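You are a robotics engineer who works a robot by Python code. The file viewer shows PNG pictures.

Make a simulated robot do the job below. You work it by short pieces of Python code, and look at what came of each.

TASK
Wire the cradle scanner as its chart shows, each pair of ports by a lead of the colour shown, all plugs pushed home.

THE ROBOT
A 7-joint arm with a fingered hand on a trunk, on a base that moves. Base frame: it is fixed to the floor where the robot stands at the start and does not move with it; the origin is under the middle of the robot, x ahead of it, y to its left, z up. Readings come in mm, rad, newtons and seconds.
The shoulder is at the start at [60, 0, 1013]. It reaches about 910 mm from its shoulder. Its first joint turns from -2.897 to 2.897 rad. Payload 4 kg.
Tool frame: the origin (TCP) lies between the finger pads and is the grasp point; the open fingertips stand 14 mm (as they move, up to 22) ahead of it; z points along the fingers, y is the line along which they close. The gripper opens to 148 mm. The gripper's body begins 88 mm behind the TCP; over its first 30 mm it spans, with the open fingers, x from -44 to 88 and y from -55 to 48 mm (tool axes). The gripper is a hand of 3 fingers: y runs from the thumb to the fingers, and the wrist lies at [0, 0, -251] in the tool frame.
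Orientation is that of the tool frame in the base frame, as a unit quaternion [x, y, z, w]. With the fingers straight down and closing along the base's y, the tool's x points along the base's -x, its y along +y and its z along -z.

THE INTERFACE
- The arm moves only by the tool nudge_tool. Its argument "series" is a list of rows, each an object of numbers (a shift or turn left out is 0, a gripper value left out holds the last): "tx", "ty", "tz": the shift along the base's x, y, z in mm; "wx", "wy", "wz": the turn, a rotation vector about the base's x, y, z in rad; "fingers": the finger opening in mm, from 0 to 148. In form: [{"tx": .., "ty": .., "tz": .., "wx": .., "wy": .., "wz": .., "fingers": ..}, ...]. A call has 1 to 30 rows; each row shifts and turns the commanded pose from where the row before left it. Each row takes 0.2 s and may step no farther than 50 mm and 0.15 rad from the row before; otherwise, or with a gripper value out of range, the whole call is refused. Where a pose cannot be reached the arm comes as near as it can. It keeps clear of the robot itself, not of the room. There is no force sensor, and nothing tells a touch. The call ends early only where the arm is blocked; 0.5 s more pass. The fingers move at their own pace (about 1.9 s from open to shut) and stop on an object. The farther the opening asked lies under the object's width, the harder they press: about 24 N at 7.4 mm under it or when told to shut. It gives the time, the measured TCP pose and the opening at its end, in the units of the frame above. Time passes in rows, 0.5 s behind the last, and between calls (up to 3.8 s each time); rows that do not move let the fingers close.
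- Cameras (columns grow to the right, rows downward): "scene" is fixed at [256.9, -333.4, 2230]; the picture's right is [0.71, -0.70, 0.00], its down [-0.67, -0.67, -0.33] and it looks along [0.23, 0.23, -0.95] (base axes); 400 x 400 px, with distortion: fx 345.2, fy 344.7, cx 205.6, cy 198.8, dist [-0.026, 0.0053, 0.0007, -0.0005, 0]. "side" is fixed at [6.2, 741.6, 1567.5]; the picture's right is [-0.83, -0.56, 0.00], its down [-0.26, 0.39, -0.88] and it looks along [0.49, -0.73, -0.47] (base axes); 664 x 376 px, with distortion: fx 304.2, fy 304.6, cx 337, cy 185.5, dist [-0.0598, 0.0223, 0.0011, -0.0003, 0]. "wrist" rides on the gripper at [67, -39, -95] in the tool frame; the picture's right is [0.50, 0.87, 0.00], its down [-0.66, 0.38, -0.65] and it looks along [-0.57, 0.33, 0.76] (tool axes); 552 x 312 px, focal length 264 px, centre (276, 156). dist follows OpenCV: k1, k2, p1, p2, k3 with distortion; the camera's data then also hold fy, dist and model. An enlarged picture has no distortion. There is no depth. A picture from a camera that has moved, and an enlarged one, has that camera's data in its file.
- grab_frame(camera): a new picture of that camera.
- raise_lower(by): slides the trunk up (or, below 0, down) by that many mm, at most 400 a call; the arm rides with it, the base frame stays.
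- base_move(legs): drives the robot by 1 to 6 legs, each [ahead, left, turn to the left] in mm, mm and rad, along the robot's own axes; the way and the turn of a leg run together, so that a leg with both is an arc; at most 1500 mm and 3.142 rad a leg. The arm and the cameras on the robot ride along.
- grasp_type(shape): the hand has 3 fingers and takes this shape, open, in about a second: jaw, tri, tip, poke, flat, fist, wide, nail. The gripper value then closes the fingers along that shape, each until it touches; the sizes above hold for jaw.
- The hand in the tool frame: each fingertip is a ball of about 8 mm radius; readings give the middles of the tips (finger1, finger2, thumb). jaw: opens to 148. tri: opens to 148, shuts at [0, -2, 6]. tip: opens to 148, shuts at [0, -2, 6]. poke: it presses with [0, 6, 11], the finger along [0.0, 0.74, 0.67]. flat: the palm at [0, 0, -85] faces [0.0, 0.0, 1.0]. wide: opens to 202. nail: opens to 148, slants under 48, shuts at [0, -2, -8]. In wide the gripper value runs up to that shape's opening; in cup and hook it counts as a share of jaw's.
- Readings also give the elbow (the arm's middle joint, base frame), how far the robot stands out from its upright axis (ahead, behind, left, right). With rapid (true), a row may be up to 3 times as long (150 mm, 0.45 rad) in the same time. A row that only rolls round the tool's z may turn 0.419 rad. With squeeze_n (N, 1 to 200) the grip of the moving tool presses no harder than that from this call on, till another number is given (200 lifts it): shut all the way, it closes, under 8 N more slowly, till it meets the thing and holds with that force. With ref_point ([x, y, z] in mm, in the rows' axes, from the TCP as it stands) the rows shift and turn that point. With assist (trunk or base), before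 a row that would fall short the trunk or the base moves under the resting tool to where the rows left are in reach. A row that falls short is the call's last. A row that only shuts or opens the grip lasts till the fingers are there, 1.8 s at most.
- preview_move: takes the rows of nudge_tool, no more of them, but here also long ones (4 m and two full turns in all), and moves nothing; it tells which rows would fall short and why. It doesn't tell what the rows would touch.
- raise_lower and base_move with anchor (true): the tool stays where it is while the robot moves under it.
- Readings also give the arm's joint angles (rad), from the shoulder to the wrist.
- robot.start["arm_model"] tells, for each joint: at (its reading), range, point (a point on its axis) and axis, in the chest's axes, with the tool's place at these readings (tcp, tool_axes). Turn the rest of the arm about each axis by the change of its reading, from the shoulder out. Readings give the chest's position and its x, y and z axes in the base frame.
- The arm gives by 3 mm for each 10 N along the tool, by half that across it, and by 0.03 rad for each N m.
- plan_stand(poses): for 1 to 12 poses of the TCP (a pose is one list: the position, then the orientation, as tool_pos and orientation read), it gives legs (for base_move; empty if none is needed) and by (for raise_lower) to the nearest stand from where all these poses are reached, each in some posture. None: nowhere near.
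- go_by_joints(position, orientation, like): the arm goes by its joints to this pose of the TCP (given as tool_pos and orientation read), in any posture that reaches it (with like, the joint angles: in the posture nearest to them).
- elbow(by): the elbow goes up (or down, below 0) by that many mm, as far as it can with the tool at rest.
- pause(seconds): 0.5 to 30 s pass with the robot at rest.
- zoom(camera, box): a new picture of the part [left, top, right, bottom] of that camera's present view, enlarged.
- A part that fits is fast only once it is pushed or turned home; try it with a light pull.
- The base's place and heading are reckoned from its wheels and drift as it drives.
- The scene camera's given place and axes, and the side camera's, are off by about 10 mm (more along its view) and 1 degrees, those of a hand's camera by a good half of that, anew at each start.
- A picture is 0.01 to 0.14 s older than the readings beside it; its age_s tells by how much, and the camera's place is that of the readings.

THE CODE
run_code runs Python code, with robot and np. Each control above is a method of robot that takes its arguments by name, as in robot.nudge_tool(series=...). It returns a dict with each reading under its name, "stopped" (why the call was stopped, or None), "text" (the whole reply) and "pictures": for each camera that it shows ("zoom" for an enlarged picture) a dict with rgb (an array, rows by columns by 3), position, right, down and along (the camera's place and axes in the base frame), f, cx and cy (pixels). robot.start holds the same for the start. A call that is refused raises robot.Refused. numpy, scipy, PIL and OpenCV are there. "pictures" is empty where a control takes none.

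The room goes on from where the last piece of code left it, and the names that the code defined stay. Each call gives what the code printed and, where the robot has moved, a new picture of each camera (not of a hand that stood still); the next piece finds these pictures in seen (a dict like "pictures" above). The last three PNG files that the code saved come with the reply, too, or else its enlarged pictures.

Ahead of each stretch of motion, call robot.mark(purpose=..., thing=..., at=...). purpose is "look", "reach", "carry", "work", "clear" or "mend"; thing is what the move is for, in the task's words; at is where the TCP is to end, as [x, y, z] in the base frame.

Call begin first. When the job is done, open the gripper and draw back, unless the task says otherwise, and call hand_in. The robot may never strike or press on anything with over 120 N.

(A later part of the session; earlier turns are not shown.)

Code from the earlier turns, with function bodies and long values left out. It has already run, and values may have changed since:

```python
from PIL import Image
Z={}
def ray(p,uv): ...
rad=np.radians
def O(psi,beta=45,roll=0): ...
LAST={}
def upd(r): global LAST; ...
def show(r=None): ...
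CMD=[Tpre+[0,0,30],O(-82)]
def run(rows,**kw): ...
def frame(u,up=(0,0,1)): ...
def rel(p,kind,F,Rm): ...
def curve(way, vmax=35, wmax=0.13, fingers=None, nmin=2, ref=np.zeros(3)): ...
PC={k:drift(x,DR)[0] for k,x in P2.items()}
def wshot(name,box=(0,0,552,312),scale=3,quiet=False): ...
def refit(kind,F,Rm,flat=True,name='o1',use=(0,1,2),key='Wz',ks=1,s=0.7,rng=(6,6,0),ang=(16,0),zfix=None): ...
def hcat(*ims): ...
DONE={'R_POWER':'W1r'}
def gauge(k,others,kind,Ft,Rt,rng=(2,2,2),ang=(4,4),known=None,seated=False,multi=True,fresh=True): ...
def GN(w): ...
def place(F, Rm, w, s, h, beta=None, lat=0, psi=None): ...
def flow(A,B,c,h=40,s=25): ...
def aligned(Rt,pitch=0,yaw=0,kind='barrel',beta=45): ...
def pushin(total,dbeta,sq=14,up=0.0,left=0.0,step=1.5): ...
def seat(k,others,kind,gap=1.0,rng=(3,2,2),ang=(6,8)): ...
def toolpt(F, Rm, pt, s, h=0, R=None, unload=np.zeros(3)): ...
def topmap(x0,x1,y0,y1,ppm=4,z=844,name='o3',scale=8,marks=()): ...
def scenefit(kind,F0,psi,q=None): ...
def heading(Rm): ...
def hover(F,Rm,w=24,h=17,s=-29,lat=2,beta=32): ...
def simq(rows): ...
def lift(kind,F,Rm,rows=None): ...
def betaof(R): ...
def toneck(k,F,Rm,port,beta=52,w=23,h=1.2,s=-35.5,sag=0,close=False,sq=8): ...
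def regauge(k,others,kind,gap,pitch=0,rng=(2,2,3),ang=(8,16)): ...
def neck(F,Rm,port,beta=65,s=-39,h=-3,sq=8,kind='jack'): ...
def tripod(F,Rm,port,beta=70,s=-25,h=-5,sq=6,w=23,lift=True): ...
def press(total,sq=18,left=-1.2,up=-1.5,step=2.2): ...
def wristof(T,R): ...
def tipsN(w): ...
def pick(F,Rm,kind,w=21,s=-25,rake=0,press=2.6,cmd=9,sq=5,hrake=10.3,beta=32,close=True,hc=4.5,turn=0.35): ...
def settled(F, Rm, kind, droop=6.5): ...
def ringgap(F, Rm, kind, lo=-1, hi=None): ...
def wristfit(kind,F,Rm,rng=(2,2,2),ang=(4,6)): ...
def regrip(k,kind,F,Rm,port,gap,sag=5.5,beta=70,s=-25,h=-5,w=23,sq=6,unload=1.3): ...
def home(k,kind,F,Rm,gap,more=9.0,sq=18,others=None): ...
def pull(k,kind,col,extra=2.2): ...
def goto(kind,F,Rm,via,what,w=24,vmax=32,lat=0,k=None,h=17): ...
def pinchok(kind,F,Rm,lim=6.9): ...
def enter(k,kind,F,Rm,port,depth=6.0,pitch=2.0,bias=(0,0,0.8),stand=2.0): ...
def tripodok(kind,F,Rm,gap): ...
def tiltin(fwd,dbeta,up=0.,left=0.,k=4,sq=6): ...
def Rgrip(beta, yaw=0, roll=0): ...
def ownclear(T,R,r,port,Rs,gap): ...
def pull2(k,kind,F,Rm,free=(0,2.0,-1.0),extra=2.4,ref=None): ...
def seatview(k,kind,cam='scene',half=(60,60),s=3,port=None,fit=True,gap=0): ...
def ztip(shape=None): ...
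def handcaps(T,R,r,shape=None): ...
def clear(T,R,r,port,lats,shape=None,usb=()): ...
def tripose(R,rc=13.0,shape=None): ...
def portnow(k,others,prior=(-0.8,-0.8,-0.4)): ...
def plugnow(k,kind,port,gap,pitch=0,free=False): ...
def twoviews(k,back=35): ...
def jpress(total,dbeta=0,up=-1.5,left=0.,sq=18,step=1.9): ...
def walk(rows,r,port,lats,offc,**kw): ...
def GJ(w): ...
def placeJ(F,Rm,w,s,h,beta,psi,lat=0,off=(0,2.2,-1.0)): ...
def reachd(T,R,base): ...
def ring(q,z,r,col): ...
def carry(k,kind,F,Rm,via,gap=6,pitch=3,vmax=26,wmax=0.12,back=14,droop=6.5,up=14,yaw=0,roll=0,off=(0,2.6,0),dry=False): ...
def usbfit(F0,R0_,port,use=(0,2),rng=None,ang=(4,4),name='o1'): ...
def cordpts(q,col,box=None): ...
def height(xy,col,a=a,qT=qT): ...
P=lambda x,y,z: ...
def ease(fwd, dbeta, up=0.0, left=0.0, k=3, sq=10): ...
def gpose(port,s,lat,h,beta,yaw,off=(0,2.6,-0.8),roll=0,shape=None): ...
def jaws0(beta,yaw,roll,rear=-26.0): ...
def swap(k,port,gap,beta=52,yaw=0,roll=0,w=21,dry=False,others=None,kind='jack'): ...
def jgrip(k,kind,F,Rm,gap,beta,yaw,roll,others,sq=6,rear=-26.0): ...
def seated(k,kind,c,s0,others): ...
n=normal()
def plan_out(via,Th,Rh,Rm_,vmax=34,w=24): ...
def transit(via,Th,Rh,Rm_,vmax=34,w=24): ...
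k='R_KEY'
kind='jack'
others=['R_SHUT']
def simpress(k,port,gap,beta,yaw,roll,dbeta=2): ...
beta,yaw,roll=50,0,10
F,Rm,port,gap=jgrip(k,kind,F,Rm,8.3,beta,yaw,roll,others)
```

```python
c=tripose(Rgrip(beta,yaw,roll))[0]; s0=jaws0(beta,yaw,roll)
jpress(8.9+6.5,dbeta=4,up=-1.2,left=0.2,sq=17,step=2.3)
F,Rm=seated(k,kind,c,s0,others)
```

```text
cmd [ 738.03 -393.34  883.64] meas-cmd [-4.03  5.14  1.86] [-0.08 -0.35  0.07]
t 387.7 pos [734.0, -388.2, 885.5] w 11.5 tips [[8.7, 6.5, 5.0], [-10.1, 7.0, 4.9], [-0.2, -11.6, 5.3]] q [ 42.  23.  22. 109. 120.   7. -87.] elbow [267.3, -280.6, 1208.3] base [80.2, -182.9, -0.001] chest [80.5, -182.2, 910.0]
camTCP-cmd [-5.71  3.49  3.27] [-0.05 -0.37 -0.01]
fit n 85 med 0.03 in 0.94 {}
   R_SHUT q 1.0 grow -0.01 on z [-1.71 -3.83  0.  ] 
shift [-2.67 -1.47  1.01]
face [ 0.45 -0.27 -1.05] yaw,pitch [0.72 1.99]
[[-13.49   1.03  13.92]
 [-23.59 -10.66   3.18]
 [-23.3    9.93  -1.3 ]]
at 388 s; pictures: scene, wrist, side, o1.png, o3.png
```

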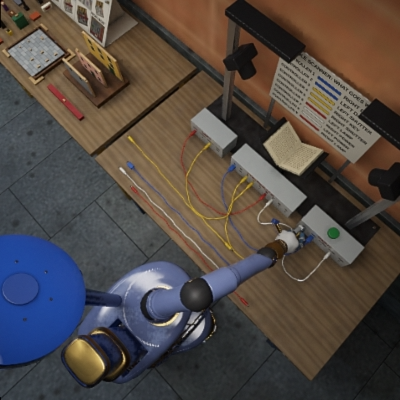

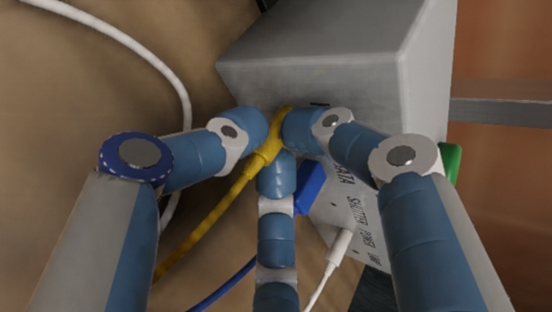

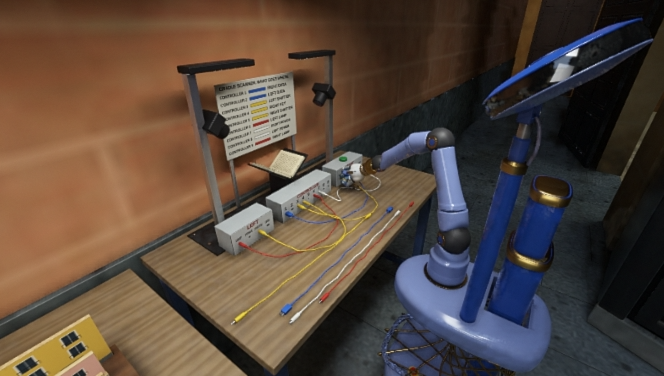

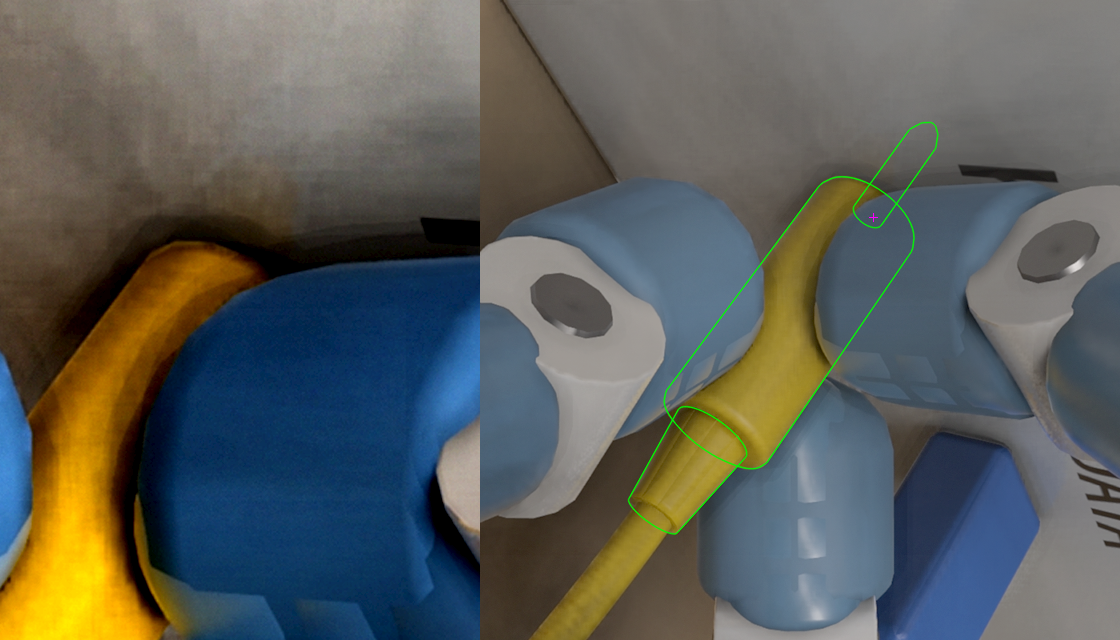

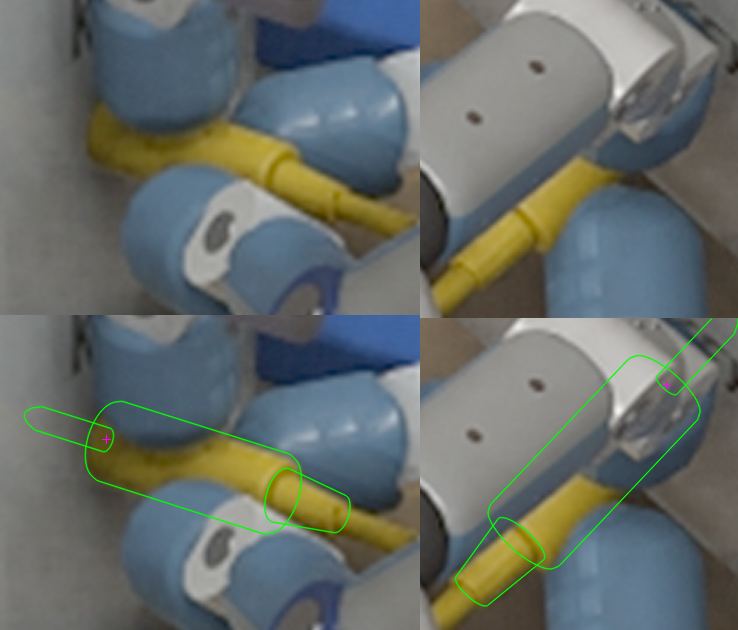

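```python
F,Rm=pull2(k,kind,F,Rm,free=(-0.5,3.6,-0.3),extra=2.8)
print(rel(Z['Wz'],kind,F,Rm))
Image.fromarray(hcat(seatview(k,kind,'side',half=(60,45),s=3.5,fit=False),seatview(k,kind,'scene',half=(53,53),s=3,fit=False))).save('o3.png')
```

```text
cmd [ 730.8  -392.59  886.51] meas-cmd [ 0.9   3.29 -0.31] [-0.08 -0.35  0.07]
t 388.8 pos [731.7, -389.3, 886.2] w 11.5 tips [[8.7, 6.5, 5.0], [-10.0, 7.0, 5.3], [-0.2, -11.6, 5.3]] q [ 43.  22.  22. 109. 119.   7. -86.] elbow [265.2, -280.0, 1210.1] base [80.5, -182.9, -0.001] chest [82.5, -181.6, 910.7]
camTCP-cmd [0.77 4.83 1.65] [-0.07 -0.38  0.01]
[[-13.49   1.04  13.91]
 [-23.22 -10.64   3.01]
 [-23.3    9.93  -1.3 ]]
at 389 s; pictures: scene, wrist, side, o2.png, o3.png
```

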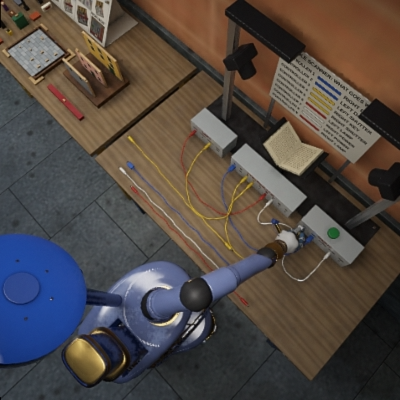

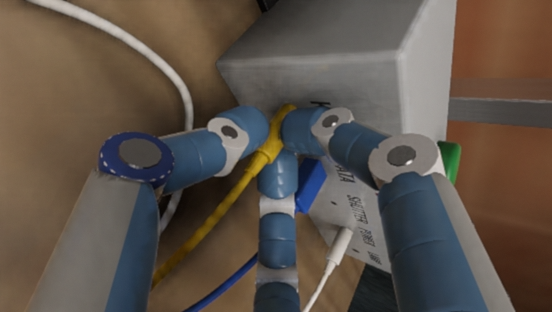

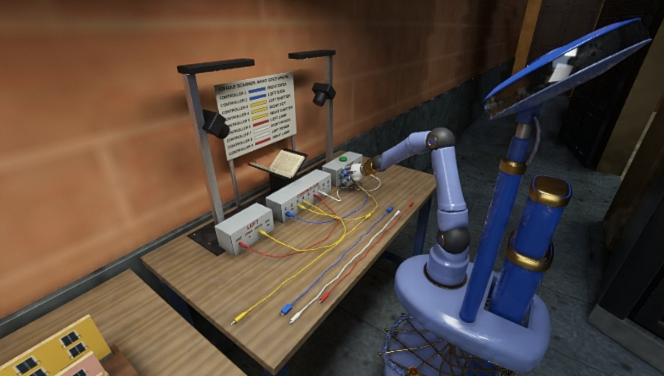

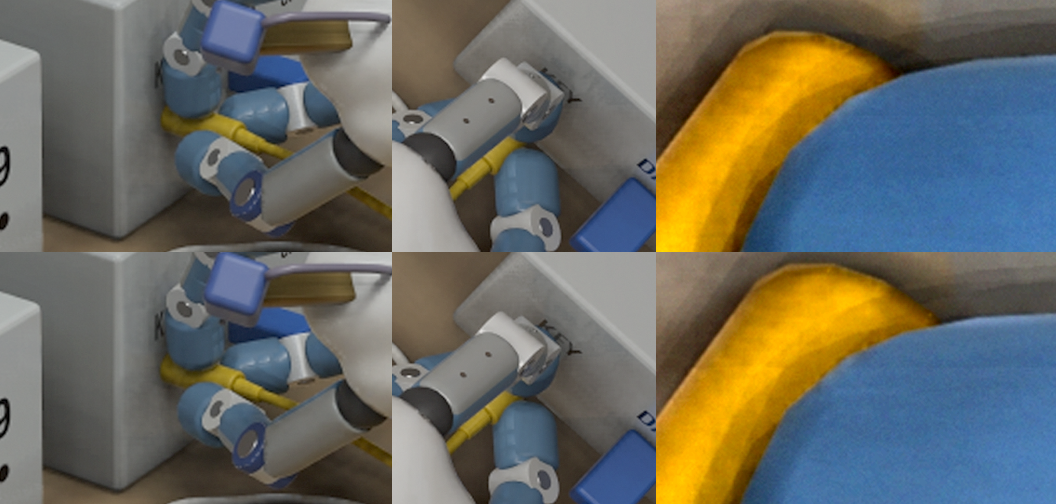

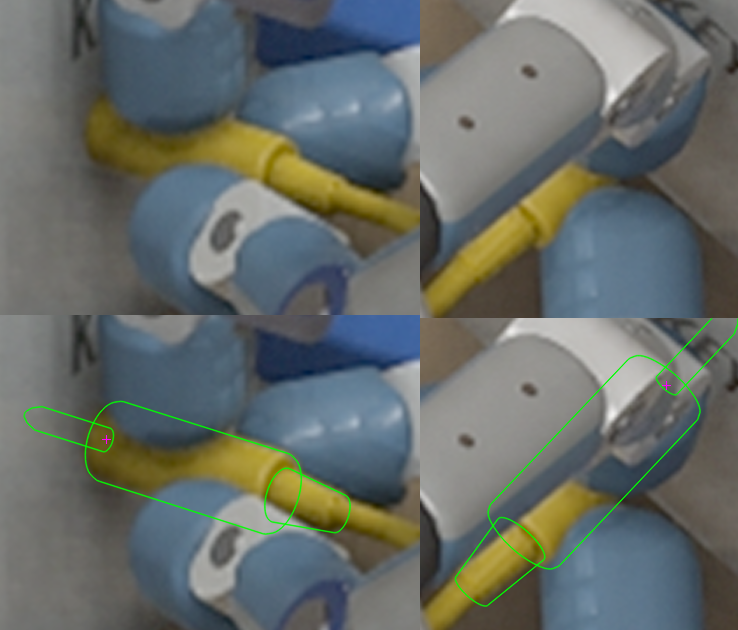

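```python
DONE['R_KEY']='Y2r'
q=topmap(360,790,-600,520,ppm=1.1,name='o2')
q=topmap(400,680,-400,-60,ppm=3)
Fy,Ry=scenefit('jack',(499,-234),-90)
```

```text
fit n 72 med 0.2 in 1.0 {}
F [ 497.89 -233.55  845.59] psi -93.4
at 389 s; pictures: o2.png, o3.png
```

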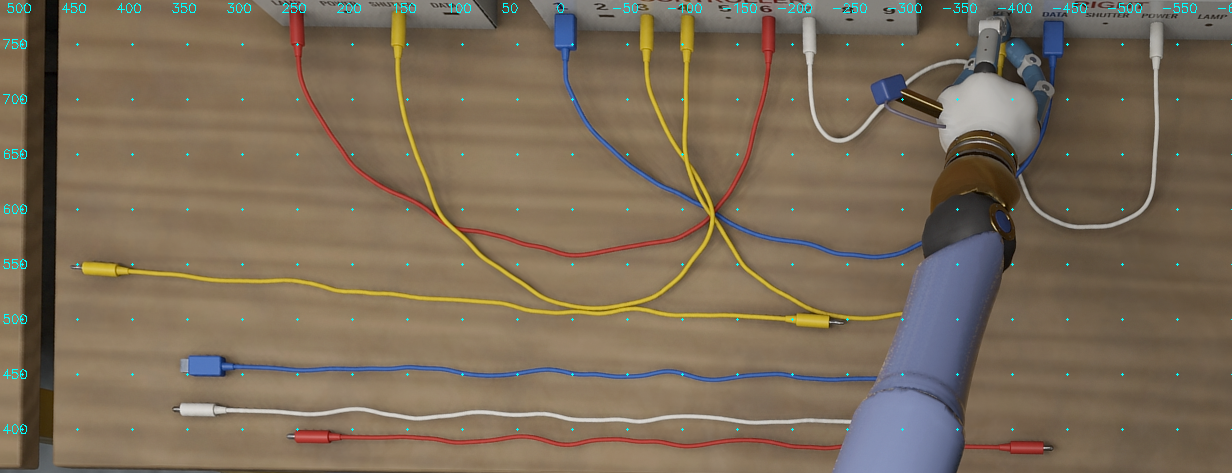

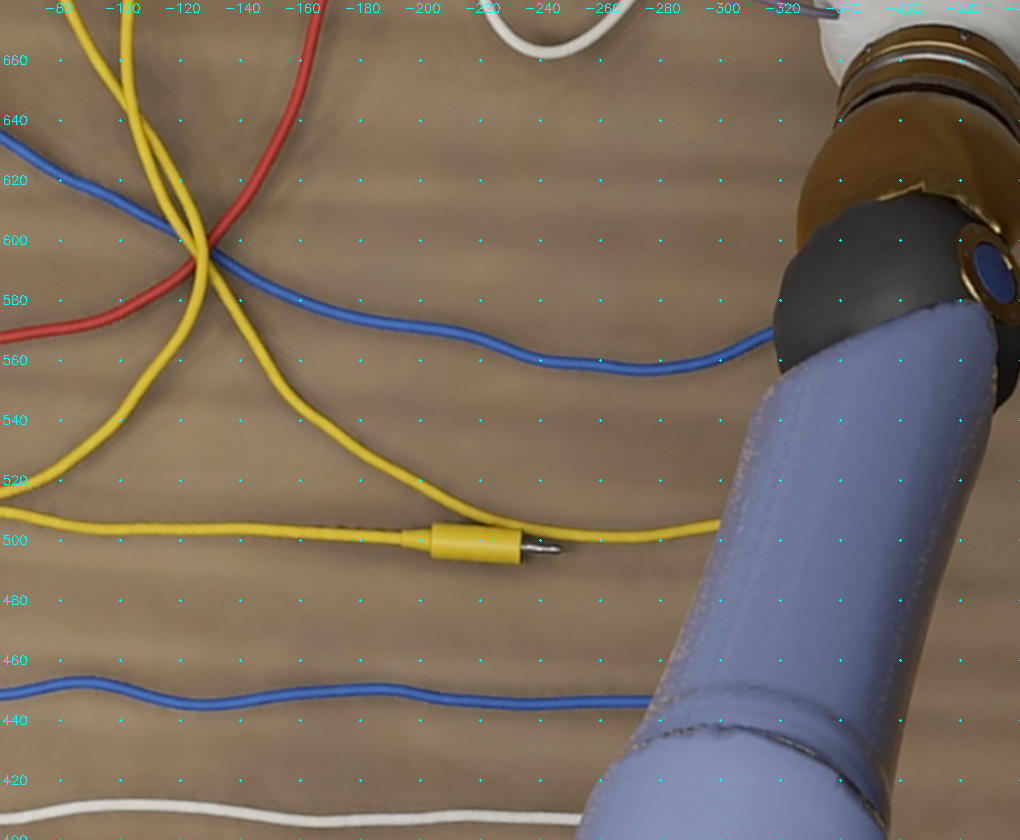

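```python
cY=np.array([(566,-144),(550,-154),(541,-163),(530,-179),(519,-198),(511,-213),(507,-222),(503,-240),(501,-262),(503,-285)],float)
cB=np.array([(446,-130),(449,-160),(450,-187),(447,-215),(445.5,-240),(446,-270)],float)
def dens(c,z=842.3):
    t=np.r_[0,np.cumsum(np.linalg.norm(np.diff(c,axis=0),axis=1))]; s=np.arange(0,t[-1],1.); return np.c_[np.interp(s,t,c[:,0]),np.interp(s,t,c[:,1]),np.full(len(s),z)]
def cordclear(T,R,r,cords,shape='nail'):
    P,Rr,I=handcaps(T,R,r,shape); out=[]
    for c in cords:
        D=np.linalg.norm(P[:,None]-c[None],axis=2)-Rr[:,None]-2.3; i,j=np.unravel_index(D.argmin(),D.shape); out.append((round(float(D.min()),1),(P[i]-c[j]).round(0).tolist()))
    return out,round(float((P[:,2]-Rr).min()-840),1)
for rake in (0,-8,-12,-15,-18):
  for turn in (0,0.5):
    for w,h,s in ((21,4,-27.5),(13,4.8,-25.5)):
        R_=O(heading(Ry)+turn*rake,32); G=Fy+Ry[:,0]*s+Ry[:,1]*rake+[0,0,h]; print(rake,turn,w,cordclear(G-R_@GN(w),R_,w/2+7.9,[dens(cY),dens(cB)]))
```

```text
0 0 21 ([(-3.4, [1.0, -0.0, 7.0]), (5.2, [15.0, -2.0, 9.0])], 0.3)
0 0 13 ([(-3.1, [2.0, -1.0, 8.0]), (8.1, [15.0, -1.0, 13.0])], 1.1)
0 0.5 21 ([(-3.4, [1.0, -0.0, 7.0]), (5.2, [15.0, -2.0, 9.0])], 0.3)
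0 0.5 13 ([(-3.1, [2.0, -1.0, 8.0]), (8.1, [15.0, -1.0, 13.0])], 1.1)
-8 0 21 ([(-4.0, [-1.0, 1.0, 8.0]), (-0.9, [7.0, -0.0, 9.0])], 0.3)
-8 0 13 ([(-3.0, [-1.0, 1.0, 9.0]), (2.1, [10.0, -1.0, 9.0])], 1.1)
-8 0.5 21 ([(-4.1, [-1.0, 1.0, 8.0]), (-0.2, [8.0, 0.0, 9.0])], 0.3)
-8 0.5 13 ([(-3.1, [-0.0, -0.0, 9.0]), (2.9, [11.0, -1.0, 9.0])], 1.1)
-12 0 21 ([(-3.6, [-1.0, 0.0, 8.0]), (-2.8, [3.0, -0.0, 9.0])], 0.3)
-12 0 13 ([(-2.5, [-1.0, 1.0, 9.0]), (-0.5, [6.0, -0.0, 9.0])], 1.1)
-12 0.5 21 ([(-3.8, [-1.0, 1.0, 8.0]), (-2.1, [5.0, 1.0, 9.0])], 0.3)
-12 0.5 13 ([(-2.8, [-1.0, 1.0, 9.0]), (0.4, [8.0, -1.0, 9.0])], 1.1)
-15 0 21 ([(-3.2, [-1.0, -0.0, 9.0]), (-3.2, [-0.0, 0.0, 9.0])], 0.3)
-15 0 13 ([(-2.0, [-2.0, 2.0, 9.0]), (-1.8, [3.0, -0.0, 9.0])], 1.1)
-15 0.5 21 ([(-3.6, [-1.0, 1.0, 8.0]), (-2.9, [2.0, -0.0, 9.0])], 0.3)
-15 0.5 13 ([(-2.5, [-1.0, 1.0, 9.0]), (-1.0, [5.0, -0.0, 9.0])], 1.1)
-18 0 21 ([(-2.6, [-3.0, 2.0, 9.0]), (-3.4, [-0.0, 0.0, 8.0])], 0.3)
-18 0 13 ([(-0.9, [-5.0, 3.0, 9.0]), (-2.4, [0.0, 0.0, 9.0])], 1.1)
-18 0.5 21 ([(-3.4, [-1.0, 1.0, 8.0]), (-3.2, [-0.0, -0.0, 9.0])], 0.3)
-18 0.5 13 ([(-2.3, [-1.0, 1.0, 9.0]), (-2.0, [3.0, -0.0, 9.0])], 1.1)
at 389 s; pictures: none, as the robot has not moved
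```

```python
for s in (-50,-56,-62,-68):
  for lat in (-3,-6):
    R_=O(heading(Ry),32); G=Fy+Ry[:,0]*s+Ry[:,1]*lat+[0,0,3.8]; print(s,lat,cordclear(G-R_@GN(22),R_,22/2+7.9,[dens(cY),dens(cB)]))
Th,Rh=hover(Fy,Ry,w=22,lat=-4,h=15,s=-64)
T0,R0=CMD[0].copy(),CMD[1].copy(); zt=R0[:,2]
for T1,R1 in ((np.array([685,-380,932.]),O(-6,42)),(np.array([685,-380,932.]),O(-15,44)),(np.array([685,-385,932.]),O(2,40))):
    rows1=curve([(T0-zt*16-n*2,R0),(T1,R1)],vmax=16,wmax=0.09,fingers=22)
    keep=CMD[0],CMD[1]; CMD[0],CMD[1]=T1,R1; rows2=transit([((580,-270,925),O(-55,33))],Th,Rh,Ry,w=22,vmax=30); CMD[0],CMD[1]=keep
    qq=np.vstack([np.degrees(LAST['joint angles']),simq(rows1+rows2)]); print(len(rows1),len(rows2),np.abs(np.diff(qq,axis=0)).max(1).round(0),qq[len(rows1)].round(0),qq[-1].round(0))
```

```text
-50 -3 ([(-3.5, [-1.0, 1.0, 8.0]), (3.8, [13.0, 1.0, 8.0])], 0.1)
-50 -6 ([(-3.0, [-3.0, 1.0, 8.0]), (1.4, [10.0, 0.0, 8.0])], 0.1)
-56 -3 ([(-2.8, [-3.0, 2.0, 8.0]), (4.3, [14.0, 1.0, 8.0])], 0.1)
-56 -6 ([(-1.5, [-5.0, 3.0, 8.0]), (1.9, [11.0, 0.0, 8.0])], 0.1)
-62 -3 ([(-1.2, [-5.0, 4.0, 8.0]), (5.1, [15.0, 2.0, 8.0])], 0.1)
-62 -6 ([(0.5, [-8.0, 5.0, 8.0]), (2.6, [12.0, 1.0, 8.0])], 0.1)
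-68 -3 ([(1.5, [-7.0, 7.0, 8.0]), (5.9, [16.0, 2.0, 8.0])], 0.1)
-68 -6 ([(3.3, [-9.0, 9.0, 8.0]), (3.3, [13.0, 1.0, 8.0])], 0.1)
6 14 [ 4. 12. 30.  8.  7.  4.  6. 10.  9.  8.  8.  9.  9.  9. 10. 11. 11. 10.  7.  2.] [ 84.  37.  82. 104. 126. -34. -96.] [ 33.  22.  64. 115. 134. -82.  23.]
6 12 [ 4. 12. 22.  8.  6.  3.  5.  9.  8.  8.  9.  9. 11. 12. 12. 11.  8.  2.] [ 79.  26.  73. 107. 125. -27. -82.] [ 32.  22.  63. 115. 135. -82.  23.]
6 15 [ 4. 19. 28. 10.  9.  4.  6. 11. 10.  9.  9.  8.  9.  9. 10. 10. 11. 11. 10.  8.  2.] [  85.   45.   87.   99.  127.  -42. -109.] [ 33.  22.  64. 115. 134. -82.  23.]
at 389 s; pictures: none, as the robot has not moved
```

```python
Th,Rh=hover(Fy,Ry,w=22,lat=-5,h=16,s=-66)
T1,R1=np.array([684,-378,932.]),O(-15,45)
rows1=curve([(T0-zt*16-n*2,R0),(T1,R1)],vmax=13,wmax=0.08,fingers=22)
robot.mark(purpose='clear',thing='yellow lead plug in the right KEY port',at=T1.tolist())
run([dict(fingers=22)]+rows1); show()
Image.fromarray(hcat(seatview('R_KEY','jack','side'),seatview('R_DATA','usb','scene',fit=False))).save('o2.png')
rows2=transit([((580,-270,925),O(-55,33))],Th,Rh,Ry,w=22,vmax=30)
t=robot.preview_move(series=rows2)['text']; print(t)
if 'every row' in t:
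    robot.mark(purpose='reach',thing='plug of the third yellow lead',at=Th.tolist())
    upd(robot.grasp_type(shape='nail'))
    run(rows2); show(); wshot('Wz',(160,26,436,220),6)
    F,Rm=refit('jack',Fy,Ry,rng=(3,3,0),ang=(4,0),zfix=845.6,s=0.6)
```

```text
cmd [ 684. -378.  932.] meas-cmd [-0.9  2.8 -1.3] [-0.07 -0.05  0.03]
t 391.5 pos [683.1, -375.2, 930.7] w 21.8 tips [[17.2, 8.7, 6.8], [-16.0, 9.0, 5.7], [-0.3, -18.8, 5.1]] q [ 77.  22.  68. 109. 130. -22. -84.] elbow [205.5, -311.9, 1217.6] base [80.3, -182.9, -0.001] chest [81.8, -182.0, 911.2]
fit n 43 med 0.03 in 1.0 {}
R_KEY side face [-0.4   0.   -0.02] yaw,pitch [-2.28 -0.25]
every row is in reach
fingertips at the last pose, as now bent (base frame): [[494.0, -196.0, 863.0], [479.0, -170.0, 848.0], [512.0, -172.0, 848.0]]
cmd [ 496.11 -179.7   859.65] meas-cmd [-1.31  3.4  -1.05] [-0.09  0.1  -0.14]
t 395.3 pos [494.8, -176.3, 858.6] w 21.7 tips [[13.5, 8.1, -8.9], [-13.3, 7.7, -9.3], [0.1, -19.0, -9.3]] q [ 29.  21.  59. 114. 136. -81.  23.] elbow [274.0, -220.8, 1218.5] base [80.3, -182.9, -0.001] chest [81.6, -181.9, 911.2]
camTCP-cmd [-0.68  4.28 -0.57] [-0.08  0.06 -0.12]
fit n 201 med 0.05 in 0.93 {}
F [ 499.5  -232.8   845.97] u [-0.07 -1.    0.  ] psi -94.3
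[[-48.28  -8.46  29.04]
 [-68.18 -21.77  16.97]
 [-70.02   8.03  16.02]]
at 395 s; pictures: scene, wrist, side, o2.png, o1.png
```

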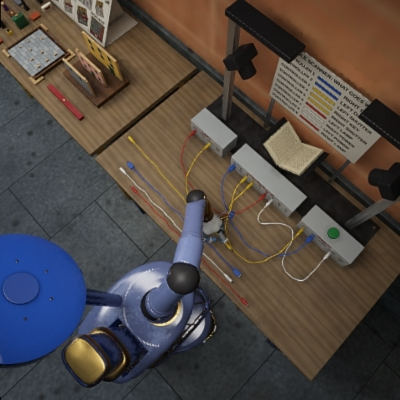

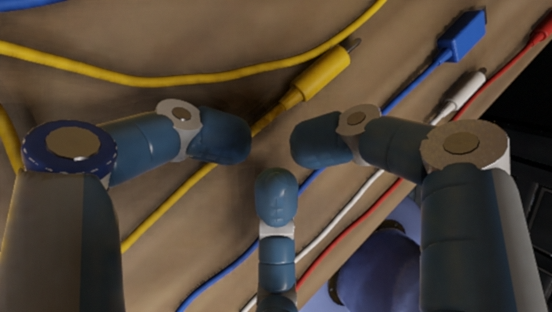

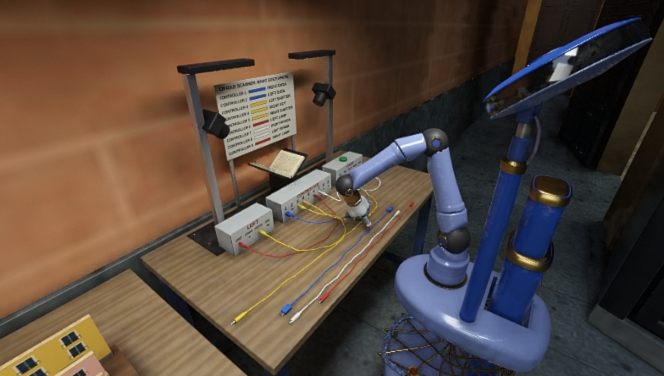

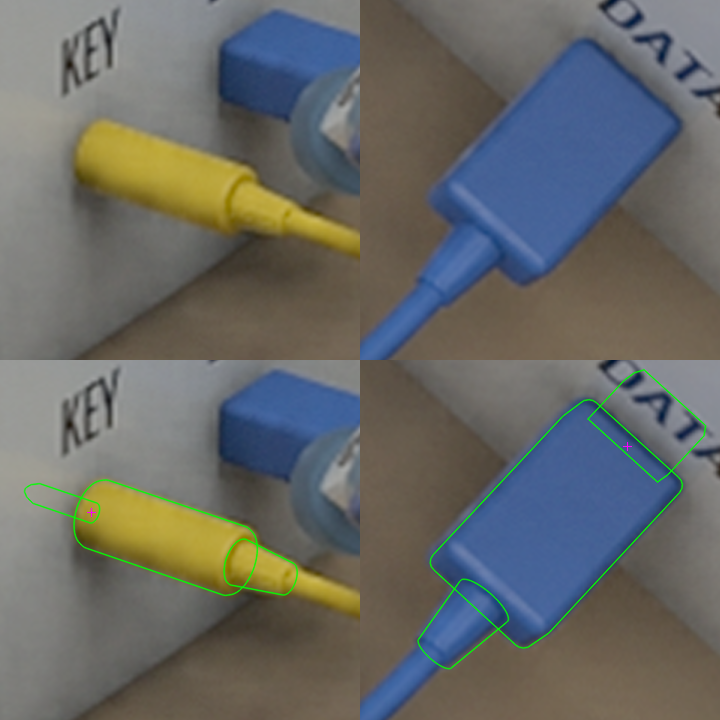

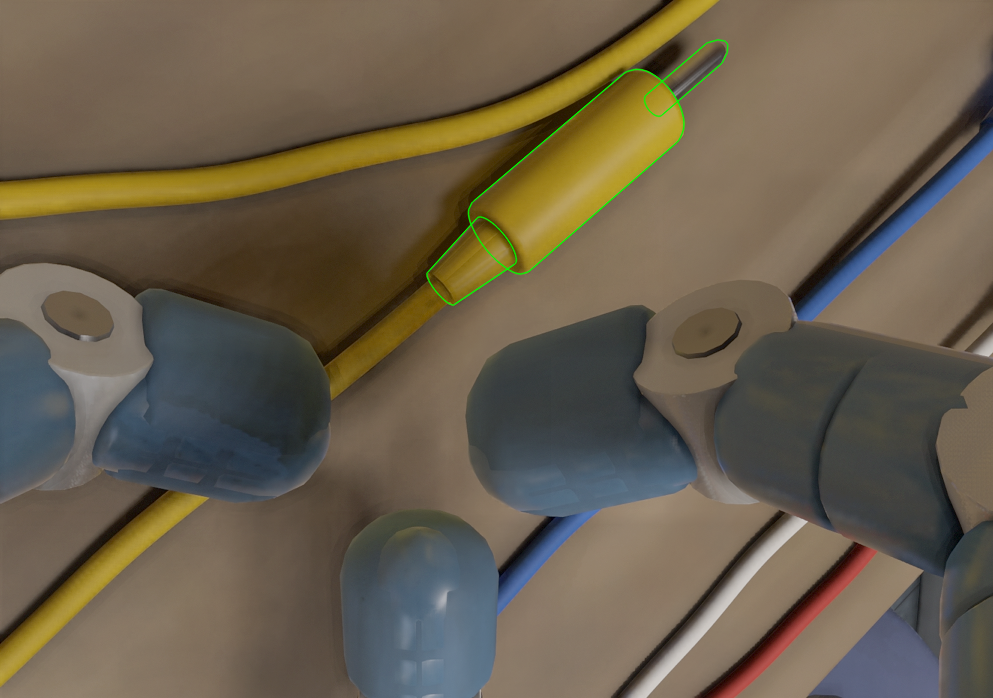

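```python
p=Z['Wz']
def onz(p,uv,z):
    o,d=ray(p,uv); return o+d*(z-o[2])/d[2]
pts=[onz(p,(u/0.6,v/0.6),842.3) for u,v in ((0,200),(100,194),(200,183),(300,163),(400,141),(480,124),(560,90),(640,40))]
print(((np.array(pts)-F)@frame(Rm[:,0]))[:,:2].round(1).tolist())
P=lambda s,h,lat:place(F,Rm,22,s,h,beta=32,lat=lat)
rows=curve([P(-67,7.5,-5),P(-63,5.2,-4.5),P(-42,5.0,-2),P(-27.6,5.0,0)],vmax=7)
robot.mark(purpose='reach',thing='plug of the third yellow lead',at=P(-27.6,3,0)[0].tolist())
run(rows); show(); wshot('Wz',(160,60,400,220),6)
F,Rm=refit('jack',F,Rm,rng=None,zfix=845.9)
print(seatview('R_KEY','jack','scene').shape)
```

```text
[[-75.4, 40.4], [-66.7, 34.7], [-56.9, 28.9], [-45.6, 23.4], [-33.2, 17.6], [-22.5, 12.5], [-9.9, 9.0], [4.3, 7.0]]
cmd [ 501.31 -221.88  849.58] meas-cmd [-1.41  2.48 -1.98] [0.03 0.17 0.12]
t 397.3 pos [499.9, -219.4, 847.6] w 21.7 tips [[16.1, 10.2, -8.1], [-15.4, 9.2, -8.6], [0.1, -18.6, -7.9]] q [ 36.  20.  59. 117. 133. -77.  19.] elbow [267.8, -235.1, 1221.7] base [80.3, -182.9, -0.001] chest [81.6, -182.0, 910.8]
camTCP-cmd [-0.13  2.39 -0.95] [-0.05  0.09  0.19]
fit n 164 med 0.47 in 0.9 {}
F [ 498.44 -233.6   845.38] u [-0.08 -1.    0.  ] psi -94.3
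[[ -2.39   0.97  20.21]
 [-26.13 -14.08   5.95]
 [-26.38  17.74   5.09]]
fit n 80 med 0.48 in 1.0 {}
R_KEY scene face [-0.33  0.08 -0.03] yaw,pitch [-0.4  -0.64]
(720, 360, 3)
at 397 s; pictures: scene, wrist, side, o1.png
```

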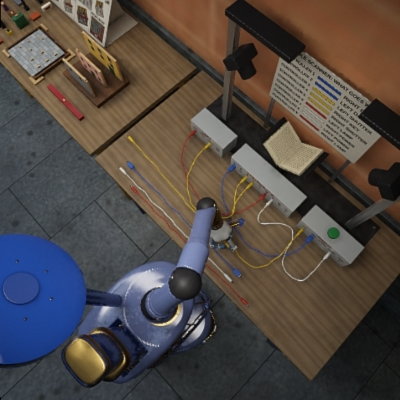

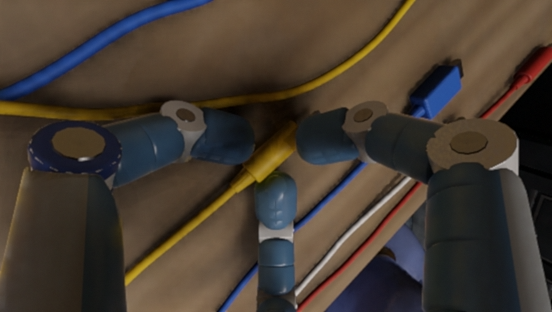

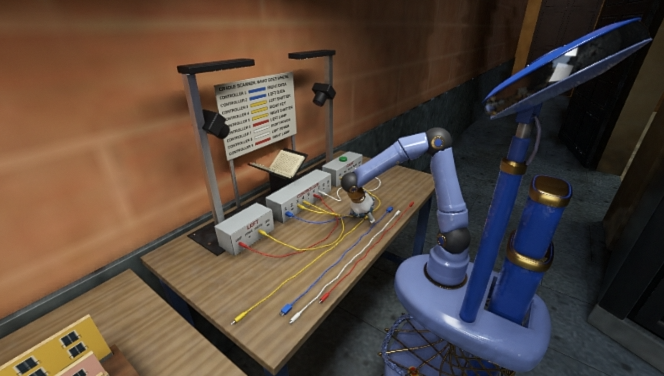

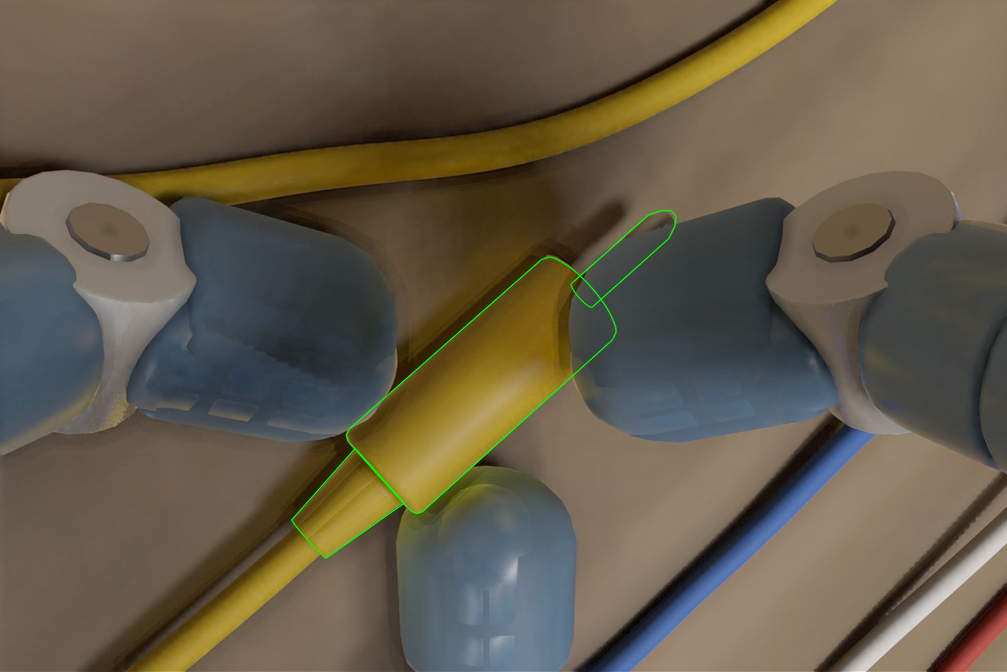

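```python
def closeN(F,Rm,kind,w,ds=0,dl=0,press=2.4,cmd=9,sq=5,beta=32):
    rise=(w/2+7.9-14.2)/2*np.sin(rad(beta)); d=frame(Rm[:,0]*[1,1,0])@np.array([ds,dl,0.])
    rows=[dict(tx=float(d[0]),ty=float(d[1]),tz=-press*0.4),dict(tz=-press*0.6-0.5),dict(tz=-rise*0.2,fingers=cmd),dict(tz=-rise*0.2),dict(tz=0.)]
    run(rows,squeeze_n=sq); show(); wshot('Wz',(160,60,400,220),6)
    return refit(kind,F,Rm,flat=True,rng=None)
F,Rm=closeN(F,Rm,'jack',22,ds=-1.2,dl=-1.3,press=2.4)
pinchok('jack',F,Rm)
```

```text
cmd [ 500.1  -220.59  846.18] meas-cmd [-1.    3.59 -0.08] [-0.12  0.14  0.13]
t 398.6 pos [499.1, -217.0, 846.1] w 14.2 tips [[10.4, 6.6, -9.5], [-12.3, 6.9, -9.2], [0.2, -13.9, -8.7]] q [ 35.  20.  59. 117. 133. -77.  19.] elbow [268.0, -235.5, 1221.3] base [80.3, -182.9, -0.001] chest [81.7, -181.9, 910.8]
camTCP-cmd [-1.36  4.09  0.53] [-0.11  0.07  0.27]
fit n 142 med 0.42 in 0.87 {}
F [ 497.64 -233.11  845.15] u [-0.07 -1.   -0.  ] psi -93.9
[[-11.28  -0.56  16.13]
 [-27.63 -12.19   5.51]
 [-27.04  12.07   5.31]]
pinch ok True
at 399 s; pictures: scene, wrist, side, o1.png
```

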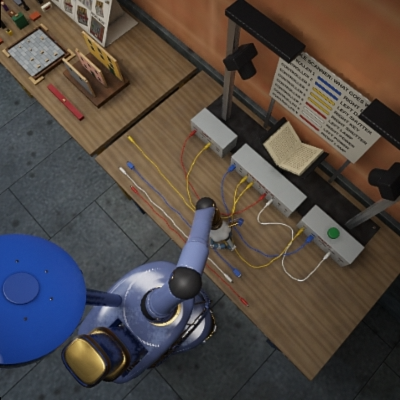

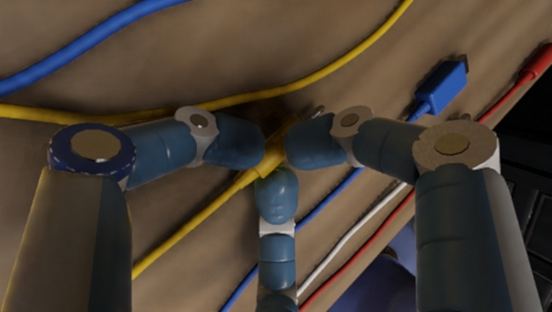

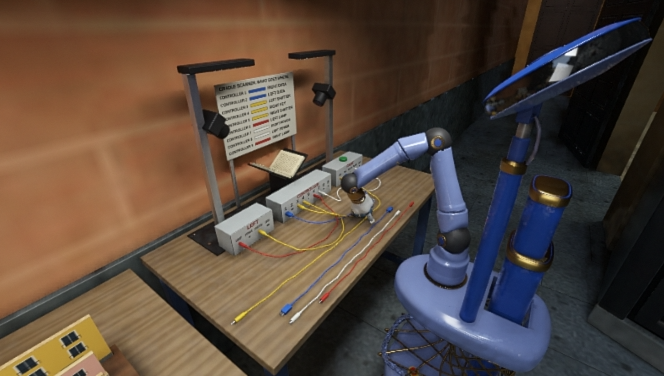

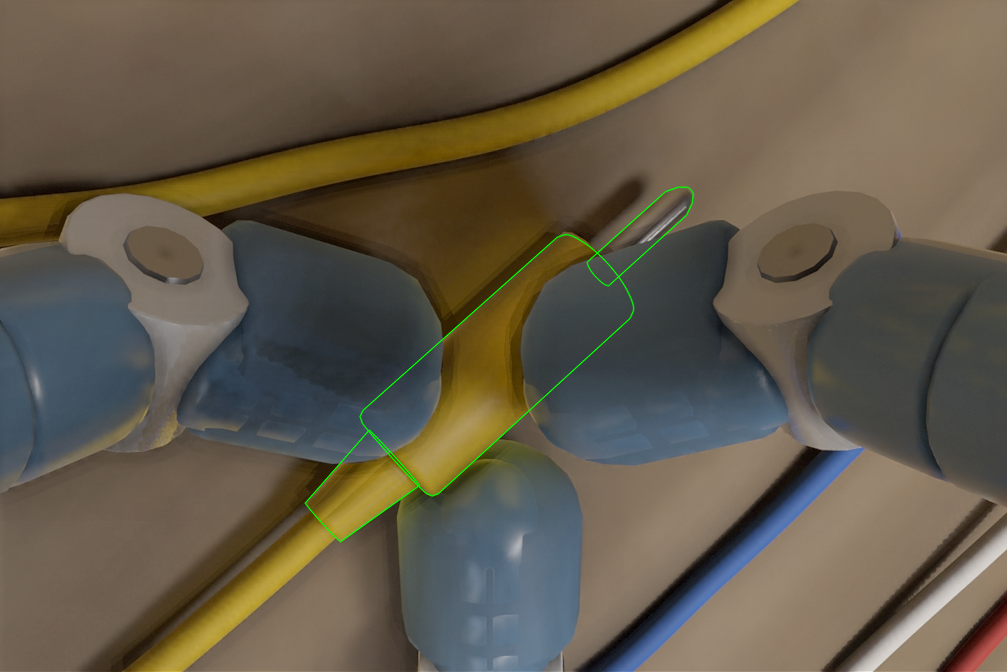

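```python
k='R_SHUT'; others=['R_LAMP']
via=[((510,-290,888),O(-85,33)),((575,-410,908),O(-55,34)),((665,-472,903),O(-14,35))]
rows=carry(k,kind,F,Rm,via,gap=5,pitch=5,droop=1.5,up=10,roll=0,back=14,dry=True)
print(simq(rows).round(0)[::2])
walk(rows[-6:] and rows,13.5,PC[k],[45.6,-45.6,91.3],np.array([0,3.,-1.5]),shape='nail',usb=(45.6,))
```

```text
20 rows; beta 38.6 q [[72.0, 5.0, 55.0, 117.0, 145.0, -34.0, -68.0], [72.0, 47.0, 63.0, 83.0, 145.0, -37.0, -130.0]] max step 11.9
[[  36.   20.   59.  117.  134.  -77.   19.]
 [  42.   14.   62.  117.  135.  -75.    9.]
 [  53.    6.   63.  119.  136.  -65.   -9.]
 [  62.    2.   60.  120.  138.  -53.  -29.]
 [  67.    3.   56.  118.  140.  -43.  -47.]
 [  72.    5.   55.  117.  145.  -34.  -68.]
 [  79.   11.   57.  113.  151.  -29.  -91.]
 [  83.   22.   62.  106.  152.  -31. -110.]
 [  81.   34.   64.   96.  148.  -34. -121.]
 [  75.   46.   64.   86.  145.  -37. -131.]]
{45.6: (99.0, 99.0), -45.6: (99.0, 99.0), 91.3: (99.0, 99.0), 'table': 1.8, 'panel': 169.0}
{45.6: (99.0, 99.0), -45.6: (99.0, 99.0), 91.3: (99.0, 99.0), 'table': 10.7, 'panel': 170.8}
{45.6: (99.0, 99.0), -45.6: (99.0, 99.0), 91.3: (99.0, 99.0), 'table': 29.7, 'panel': 174.4}
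{45.6: (99.0, 99.0), -45.6: (99.0, 99.0), 91.3: (99.0, 99.0), 'table': 42.1, 'panel': 174.7}
{45.6: (99.0, 99.0), -45.6: (99.0, 99.0), 91.3: (99.0, 99.0), 'table': 48.0, 'panel': 174.1}
{45.6: (99.0, 99.0), -45.6: (99.0, 99.0), 91.3: (99.0, 99.0), 'table': 53.1, 'panel': 172.0}
{45.6: (99.0, 99.0), -45.6: (99.0, 99.0), 91.3: (99.0, 99.0), 'table': 57.1, 'panel': 168.7}
{45.6: (99.0, 99.0), -45.6: (99.0, 99.0), 91.3: (99.0, 99.0), 'table': 59.9, 'panel': 164.7}
{45.6: (99.0, 99.0), -45.6: (99.0, 99.0), 91.3: (99.0, 89.6), 'table': 61.4, 'panel': 160.4}
{45.6: (99.0, 91.2), -45.6: (99.0, 99.0), 91.3: (99.0, 78.1), 'table': 61.6, 'panel': 156.9}
{45.6: (99.0, 79.1), -45.6: (99.0, 99.0), 91.3: (99.0, 69.3), 'table': 61.2, 'panel': 154.6}
{45.6: (99.0, 68.2), -45.6: (99.0, 99.0), 91.3: (99.0, 62.1), 'table': 60.6, 'panel': 151.2}
{45.6: (99.0, 57.9), -45.6: (99.0, 99.0), 91.3: (99.0, 56.2), 'table': 59.7, 'panel': 138.1}
{45.6: (99.0, 47.4), -45.6: (99.0, 88.2), 91.3: (99.0, 51.5), 'table': 58.6, 'panel': 124.0}
{45.6: (89.3, 38.8), -45.6: (99.0, 70.4), 91.3: (99.0, 48.7), 'table': 57.2, 'panel': 108.4}
{45.6: (76.5, 32.2), -45.6: (89.6, 52.5), 91.3: (96.8, 48.1), 'table': 55.4, 'panel': 91.1}
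{45.6: (60.1, 21.3), -45.6: (69.5, 33.4), 91.3: (82.6, 45.4), 'table': 48.5, 'panel': 70.1}
{45.6: (43.2, 8.0), -45.6: (48.6, 14.8), 91.3: (68.0, 38.2), 'table': 38.7, 'panel': 46.2}
{45.6: (25.1, 2.6), -45.6: (24.5, 1.8), 91.3: (57.3, 34.9), 'table': 31.0, 'panel': 22.0}
{45.6: (15.2, -0.1), -45.6: (14.6, -0.9), 91.3: (50.6, 32.7), 'table': 29.3, 'panel': 9.7}
at 399 s; pictures: scene, wrist, side
```

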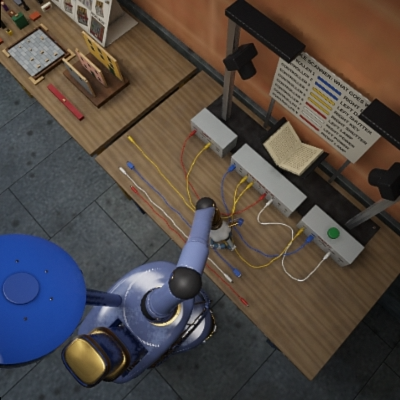

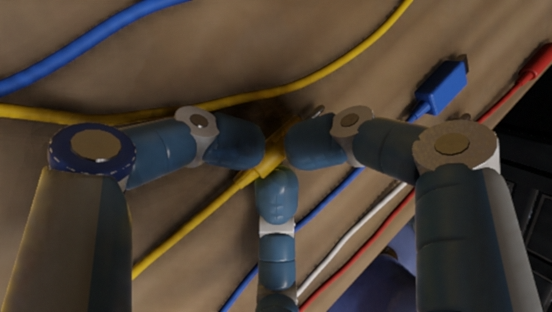

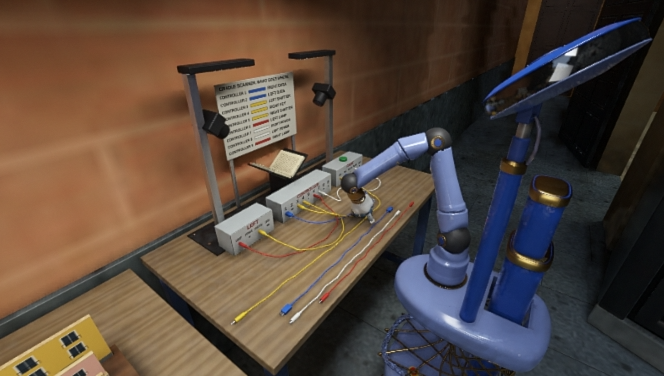

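```python
Ft,Rt=carry(k,kind,F,Rm,via,gap=5,pitch=3,droop=1.5,up=10,roll=0,back=14,off=(-0.3,3.0,-0.8),vmax=25)
F,Rm,port,e=gauge(k,others,kind,Ft,Rt,rng=(3,3,3),ang=(10,10))
```

```text
20 rows; beta 36.6 q [[72.0, 5.0, 55.0, 117.0, 144.0, -34.0, -67.0], [71.0, 47.0, 62.0, 80.0, 145.0, -41.0, -130.0]] max step 12.2
cmd [ 720.54 -484.53  880.48] meas-cmd [-0.74  4.23 -1.58] [ 0.08 -0.07  0.04]
t 403.1 pos [719.8, -480.3, 878.9] w 10.8 tips [[9.3, 4.3, -10.2], [-10.7, 6.3, -8.4], [-0.1, -13.7, -8.2]] q [  73.   51.   69.   81.  136.  -43. -125.] elbow [248.6, -430.1, 1112.8] base [80.3, -182.9, -0.001] chest [81.7, -181.9, 910.9]
camTCP-cmd [-1.06  3.71 -0.63] [-0.14 -0.27  0.02]
   R_SHUT q 1.0 grow 0.04 on z [-3.42 -0.73  0.  ] 
   R_LAMP q 1.0 grow -0.01 on z [-2.94 -1.69  0.  ] 
fit n 133 med 0.47 in 0.92 {}
wrist TIP (in,left,up) [-2.55  0.43 -2.12] yaw,pitch [-0.38  0.27] roll -0.0
fit n 162 med 0.46 in 0.92 {}
three TIP (in,left,up) [-2.55  0.45 -2.09] yaw,pitch [-0.37  0.28] roll 0.1
shift [-3.72 -0.33  0.63] in tool [11.36  6.32 12.13] [0.69 0.41 0.6 ]
[[-15.57   0.59  16.26]
 [-27.5  -11.24   5.08]
 [-28.23  11.37   4.43]]
at 403 s; pictures: scene, wrist, side, o2.png, o1.png
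```

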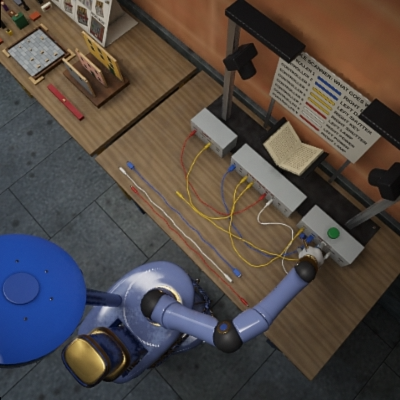

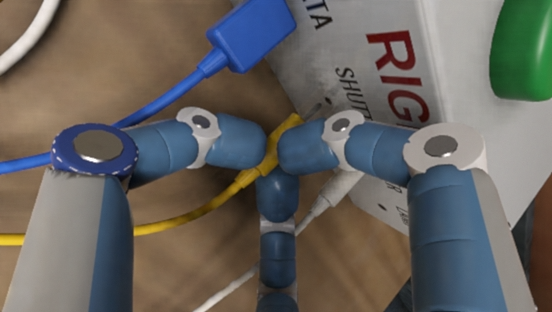

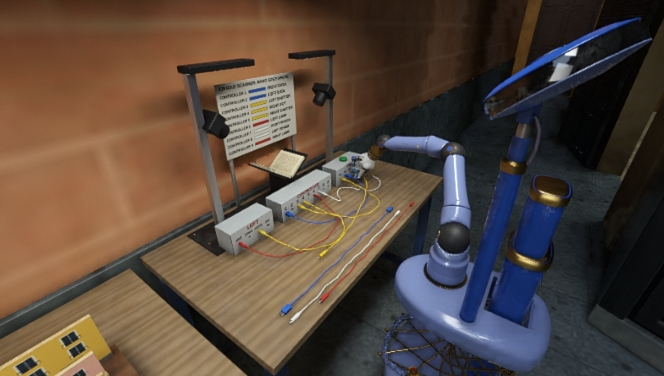

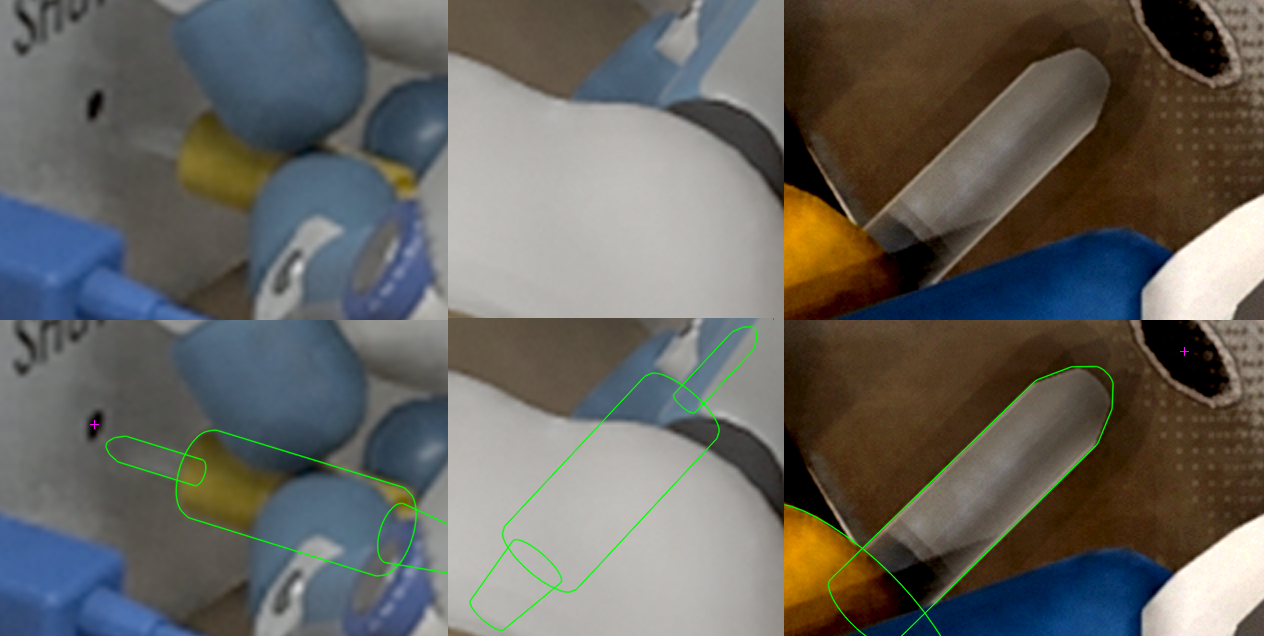

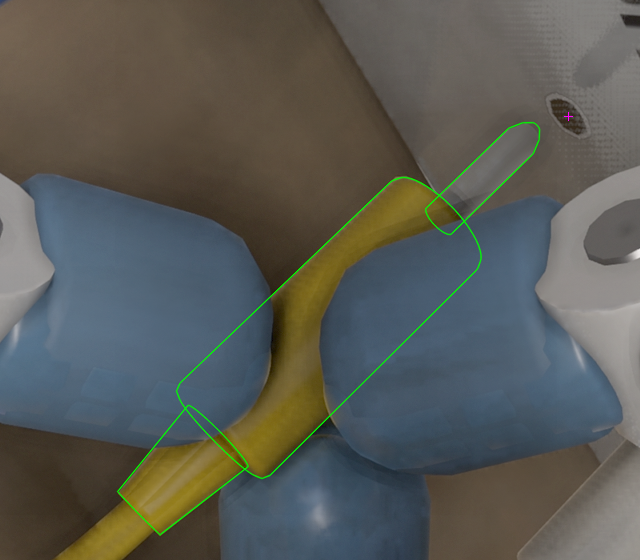

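```python
F,Rm,port,gap=enter(k,kind,F,Rm,port,depth=6.5,pitch=3,bias=(0,0,0),stand=2.4)
```

```text
cmd [ 729.52 -485.33  881.06] meas-cmd [-0.52  2.63 -1.36] [ 0.03 -0.    0.16]
t 405.1 pos [729.0, -482.7, 879.7] w 10.5 tips [[8.3, 4.8, -10.2], [-11.3, 7.6, -9.1], [-0.1, -13.7, -8.2]] q [  74.   52.   69.   81.  135.  -40. -125.] elbow [250.9, -435.3, 1106.7] base [80.2, -182.9, -0.001] chest [81.5, -182.1, 910.9]
camTCP-cmd [-0.16  2.44 -1.22] [0.07 0.   0.05]
fit n 91 med 0.45 in 0.98 {}
rim: score 0.51 gap 9.5 offset -0.2 0.0
yaw,pitch [1.89 4.18]
[[-14.52  -0.46  16.55]
 [-26.91 -12.38   6.68]
 [-26.59  11.66   5.41]]
at 405 s; pictures: scene, wrist, side, o1.png, o2.png
```

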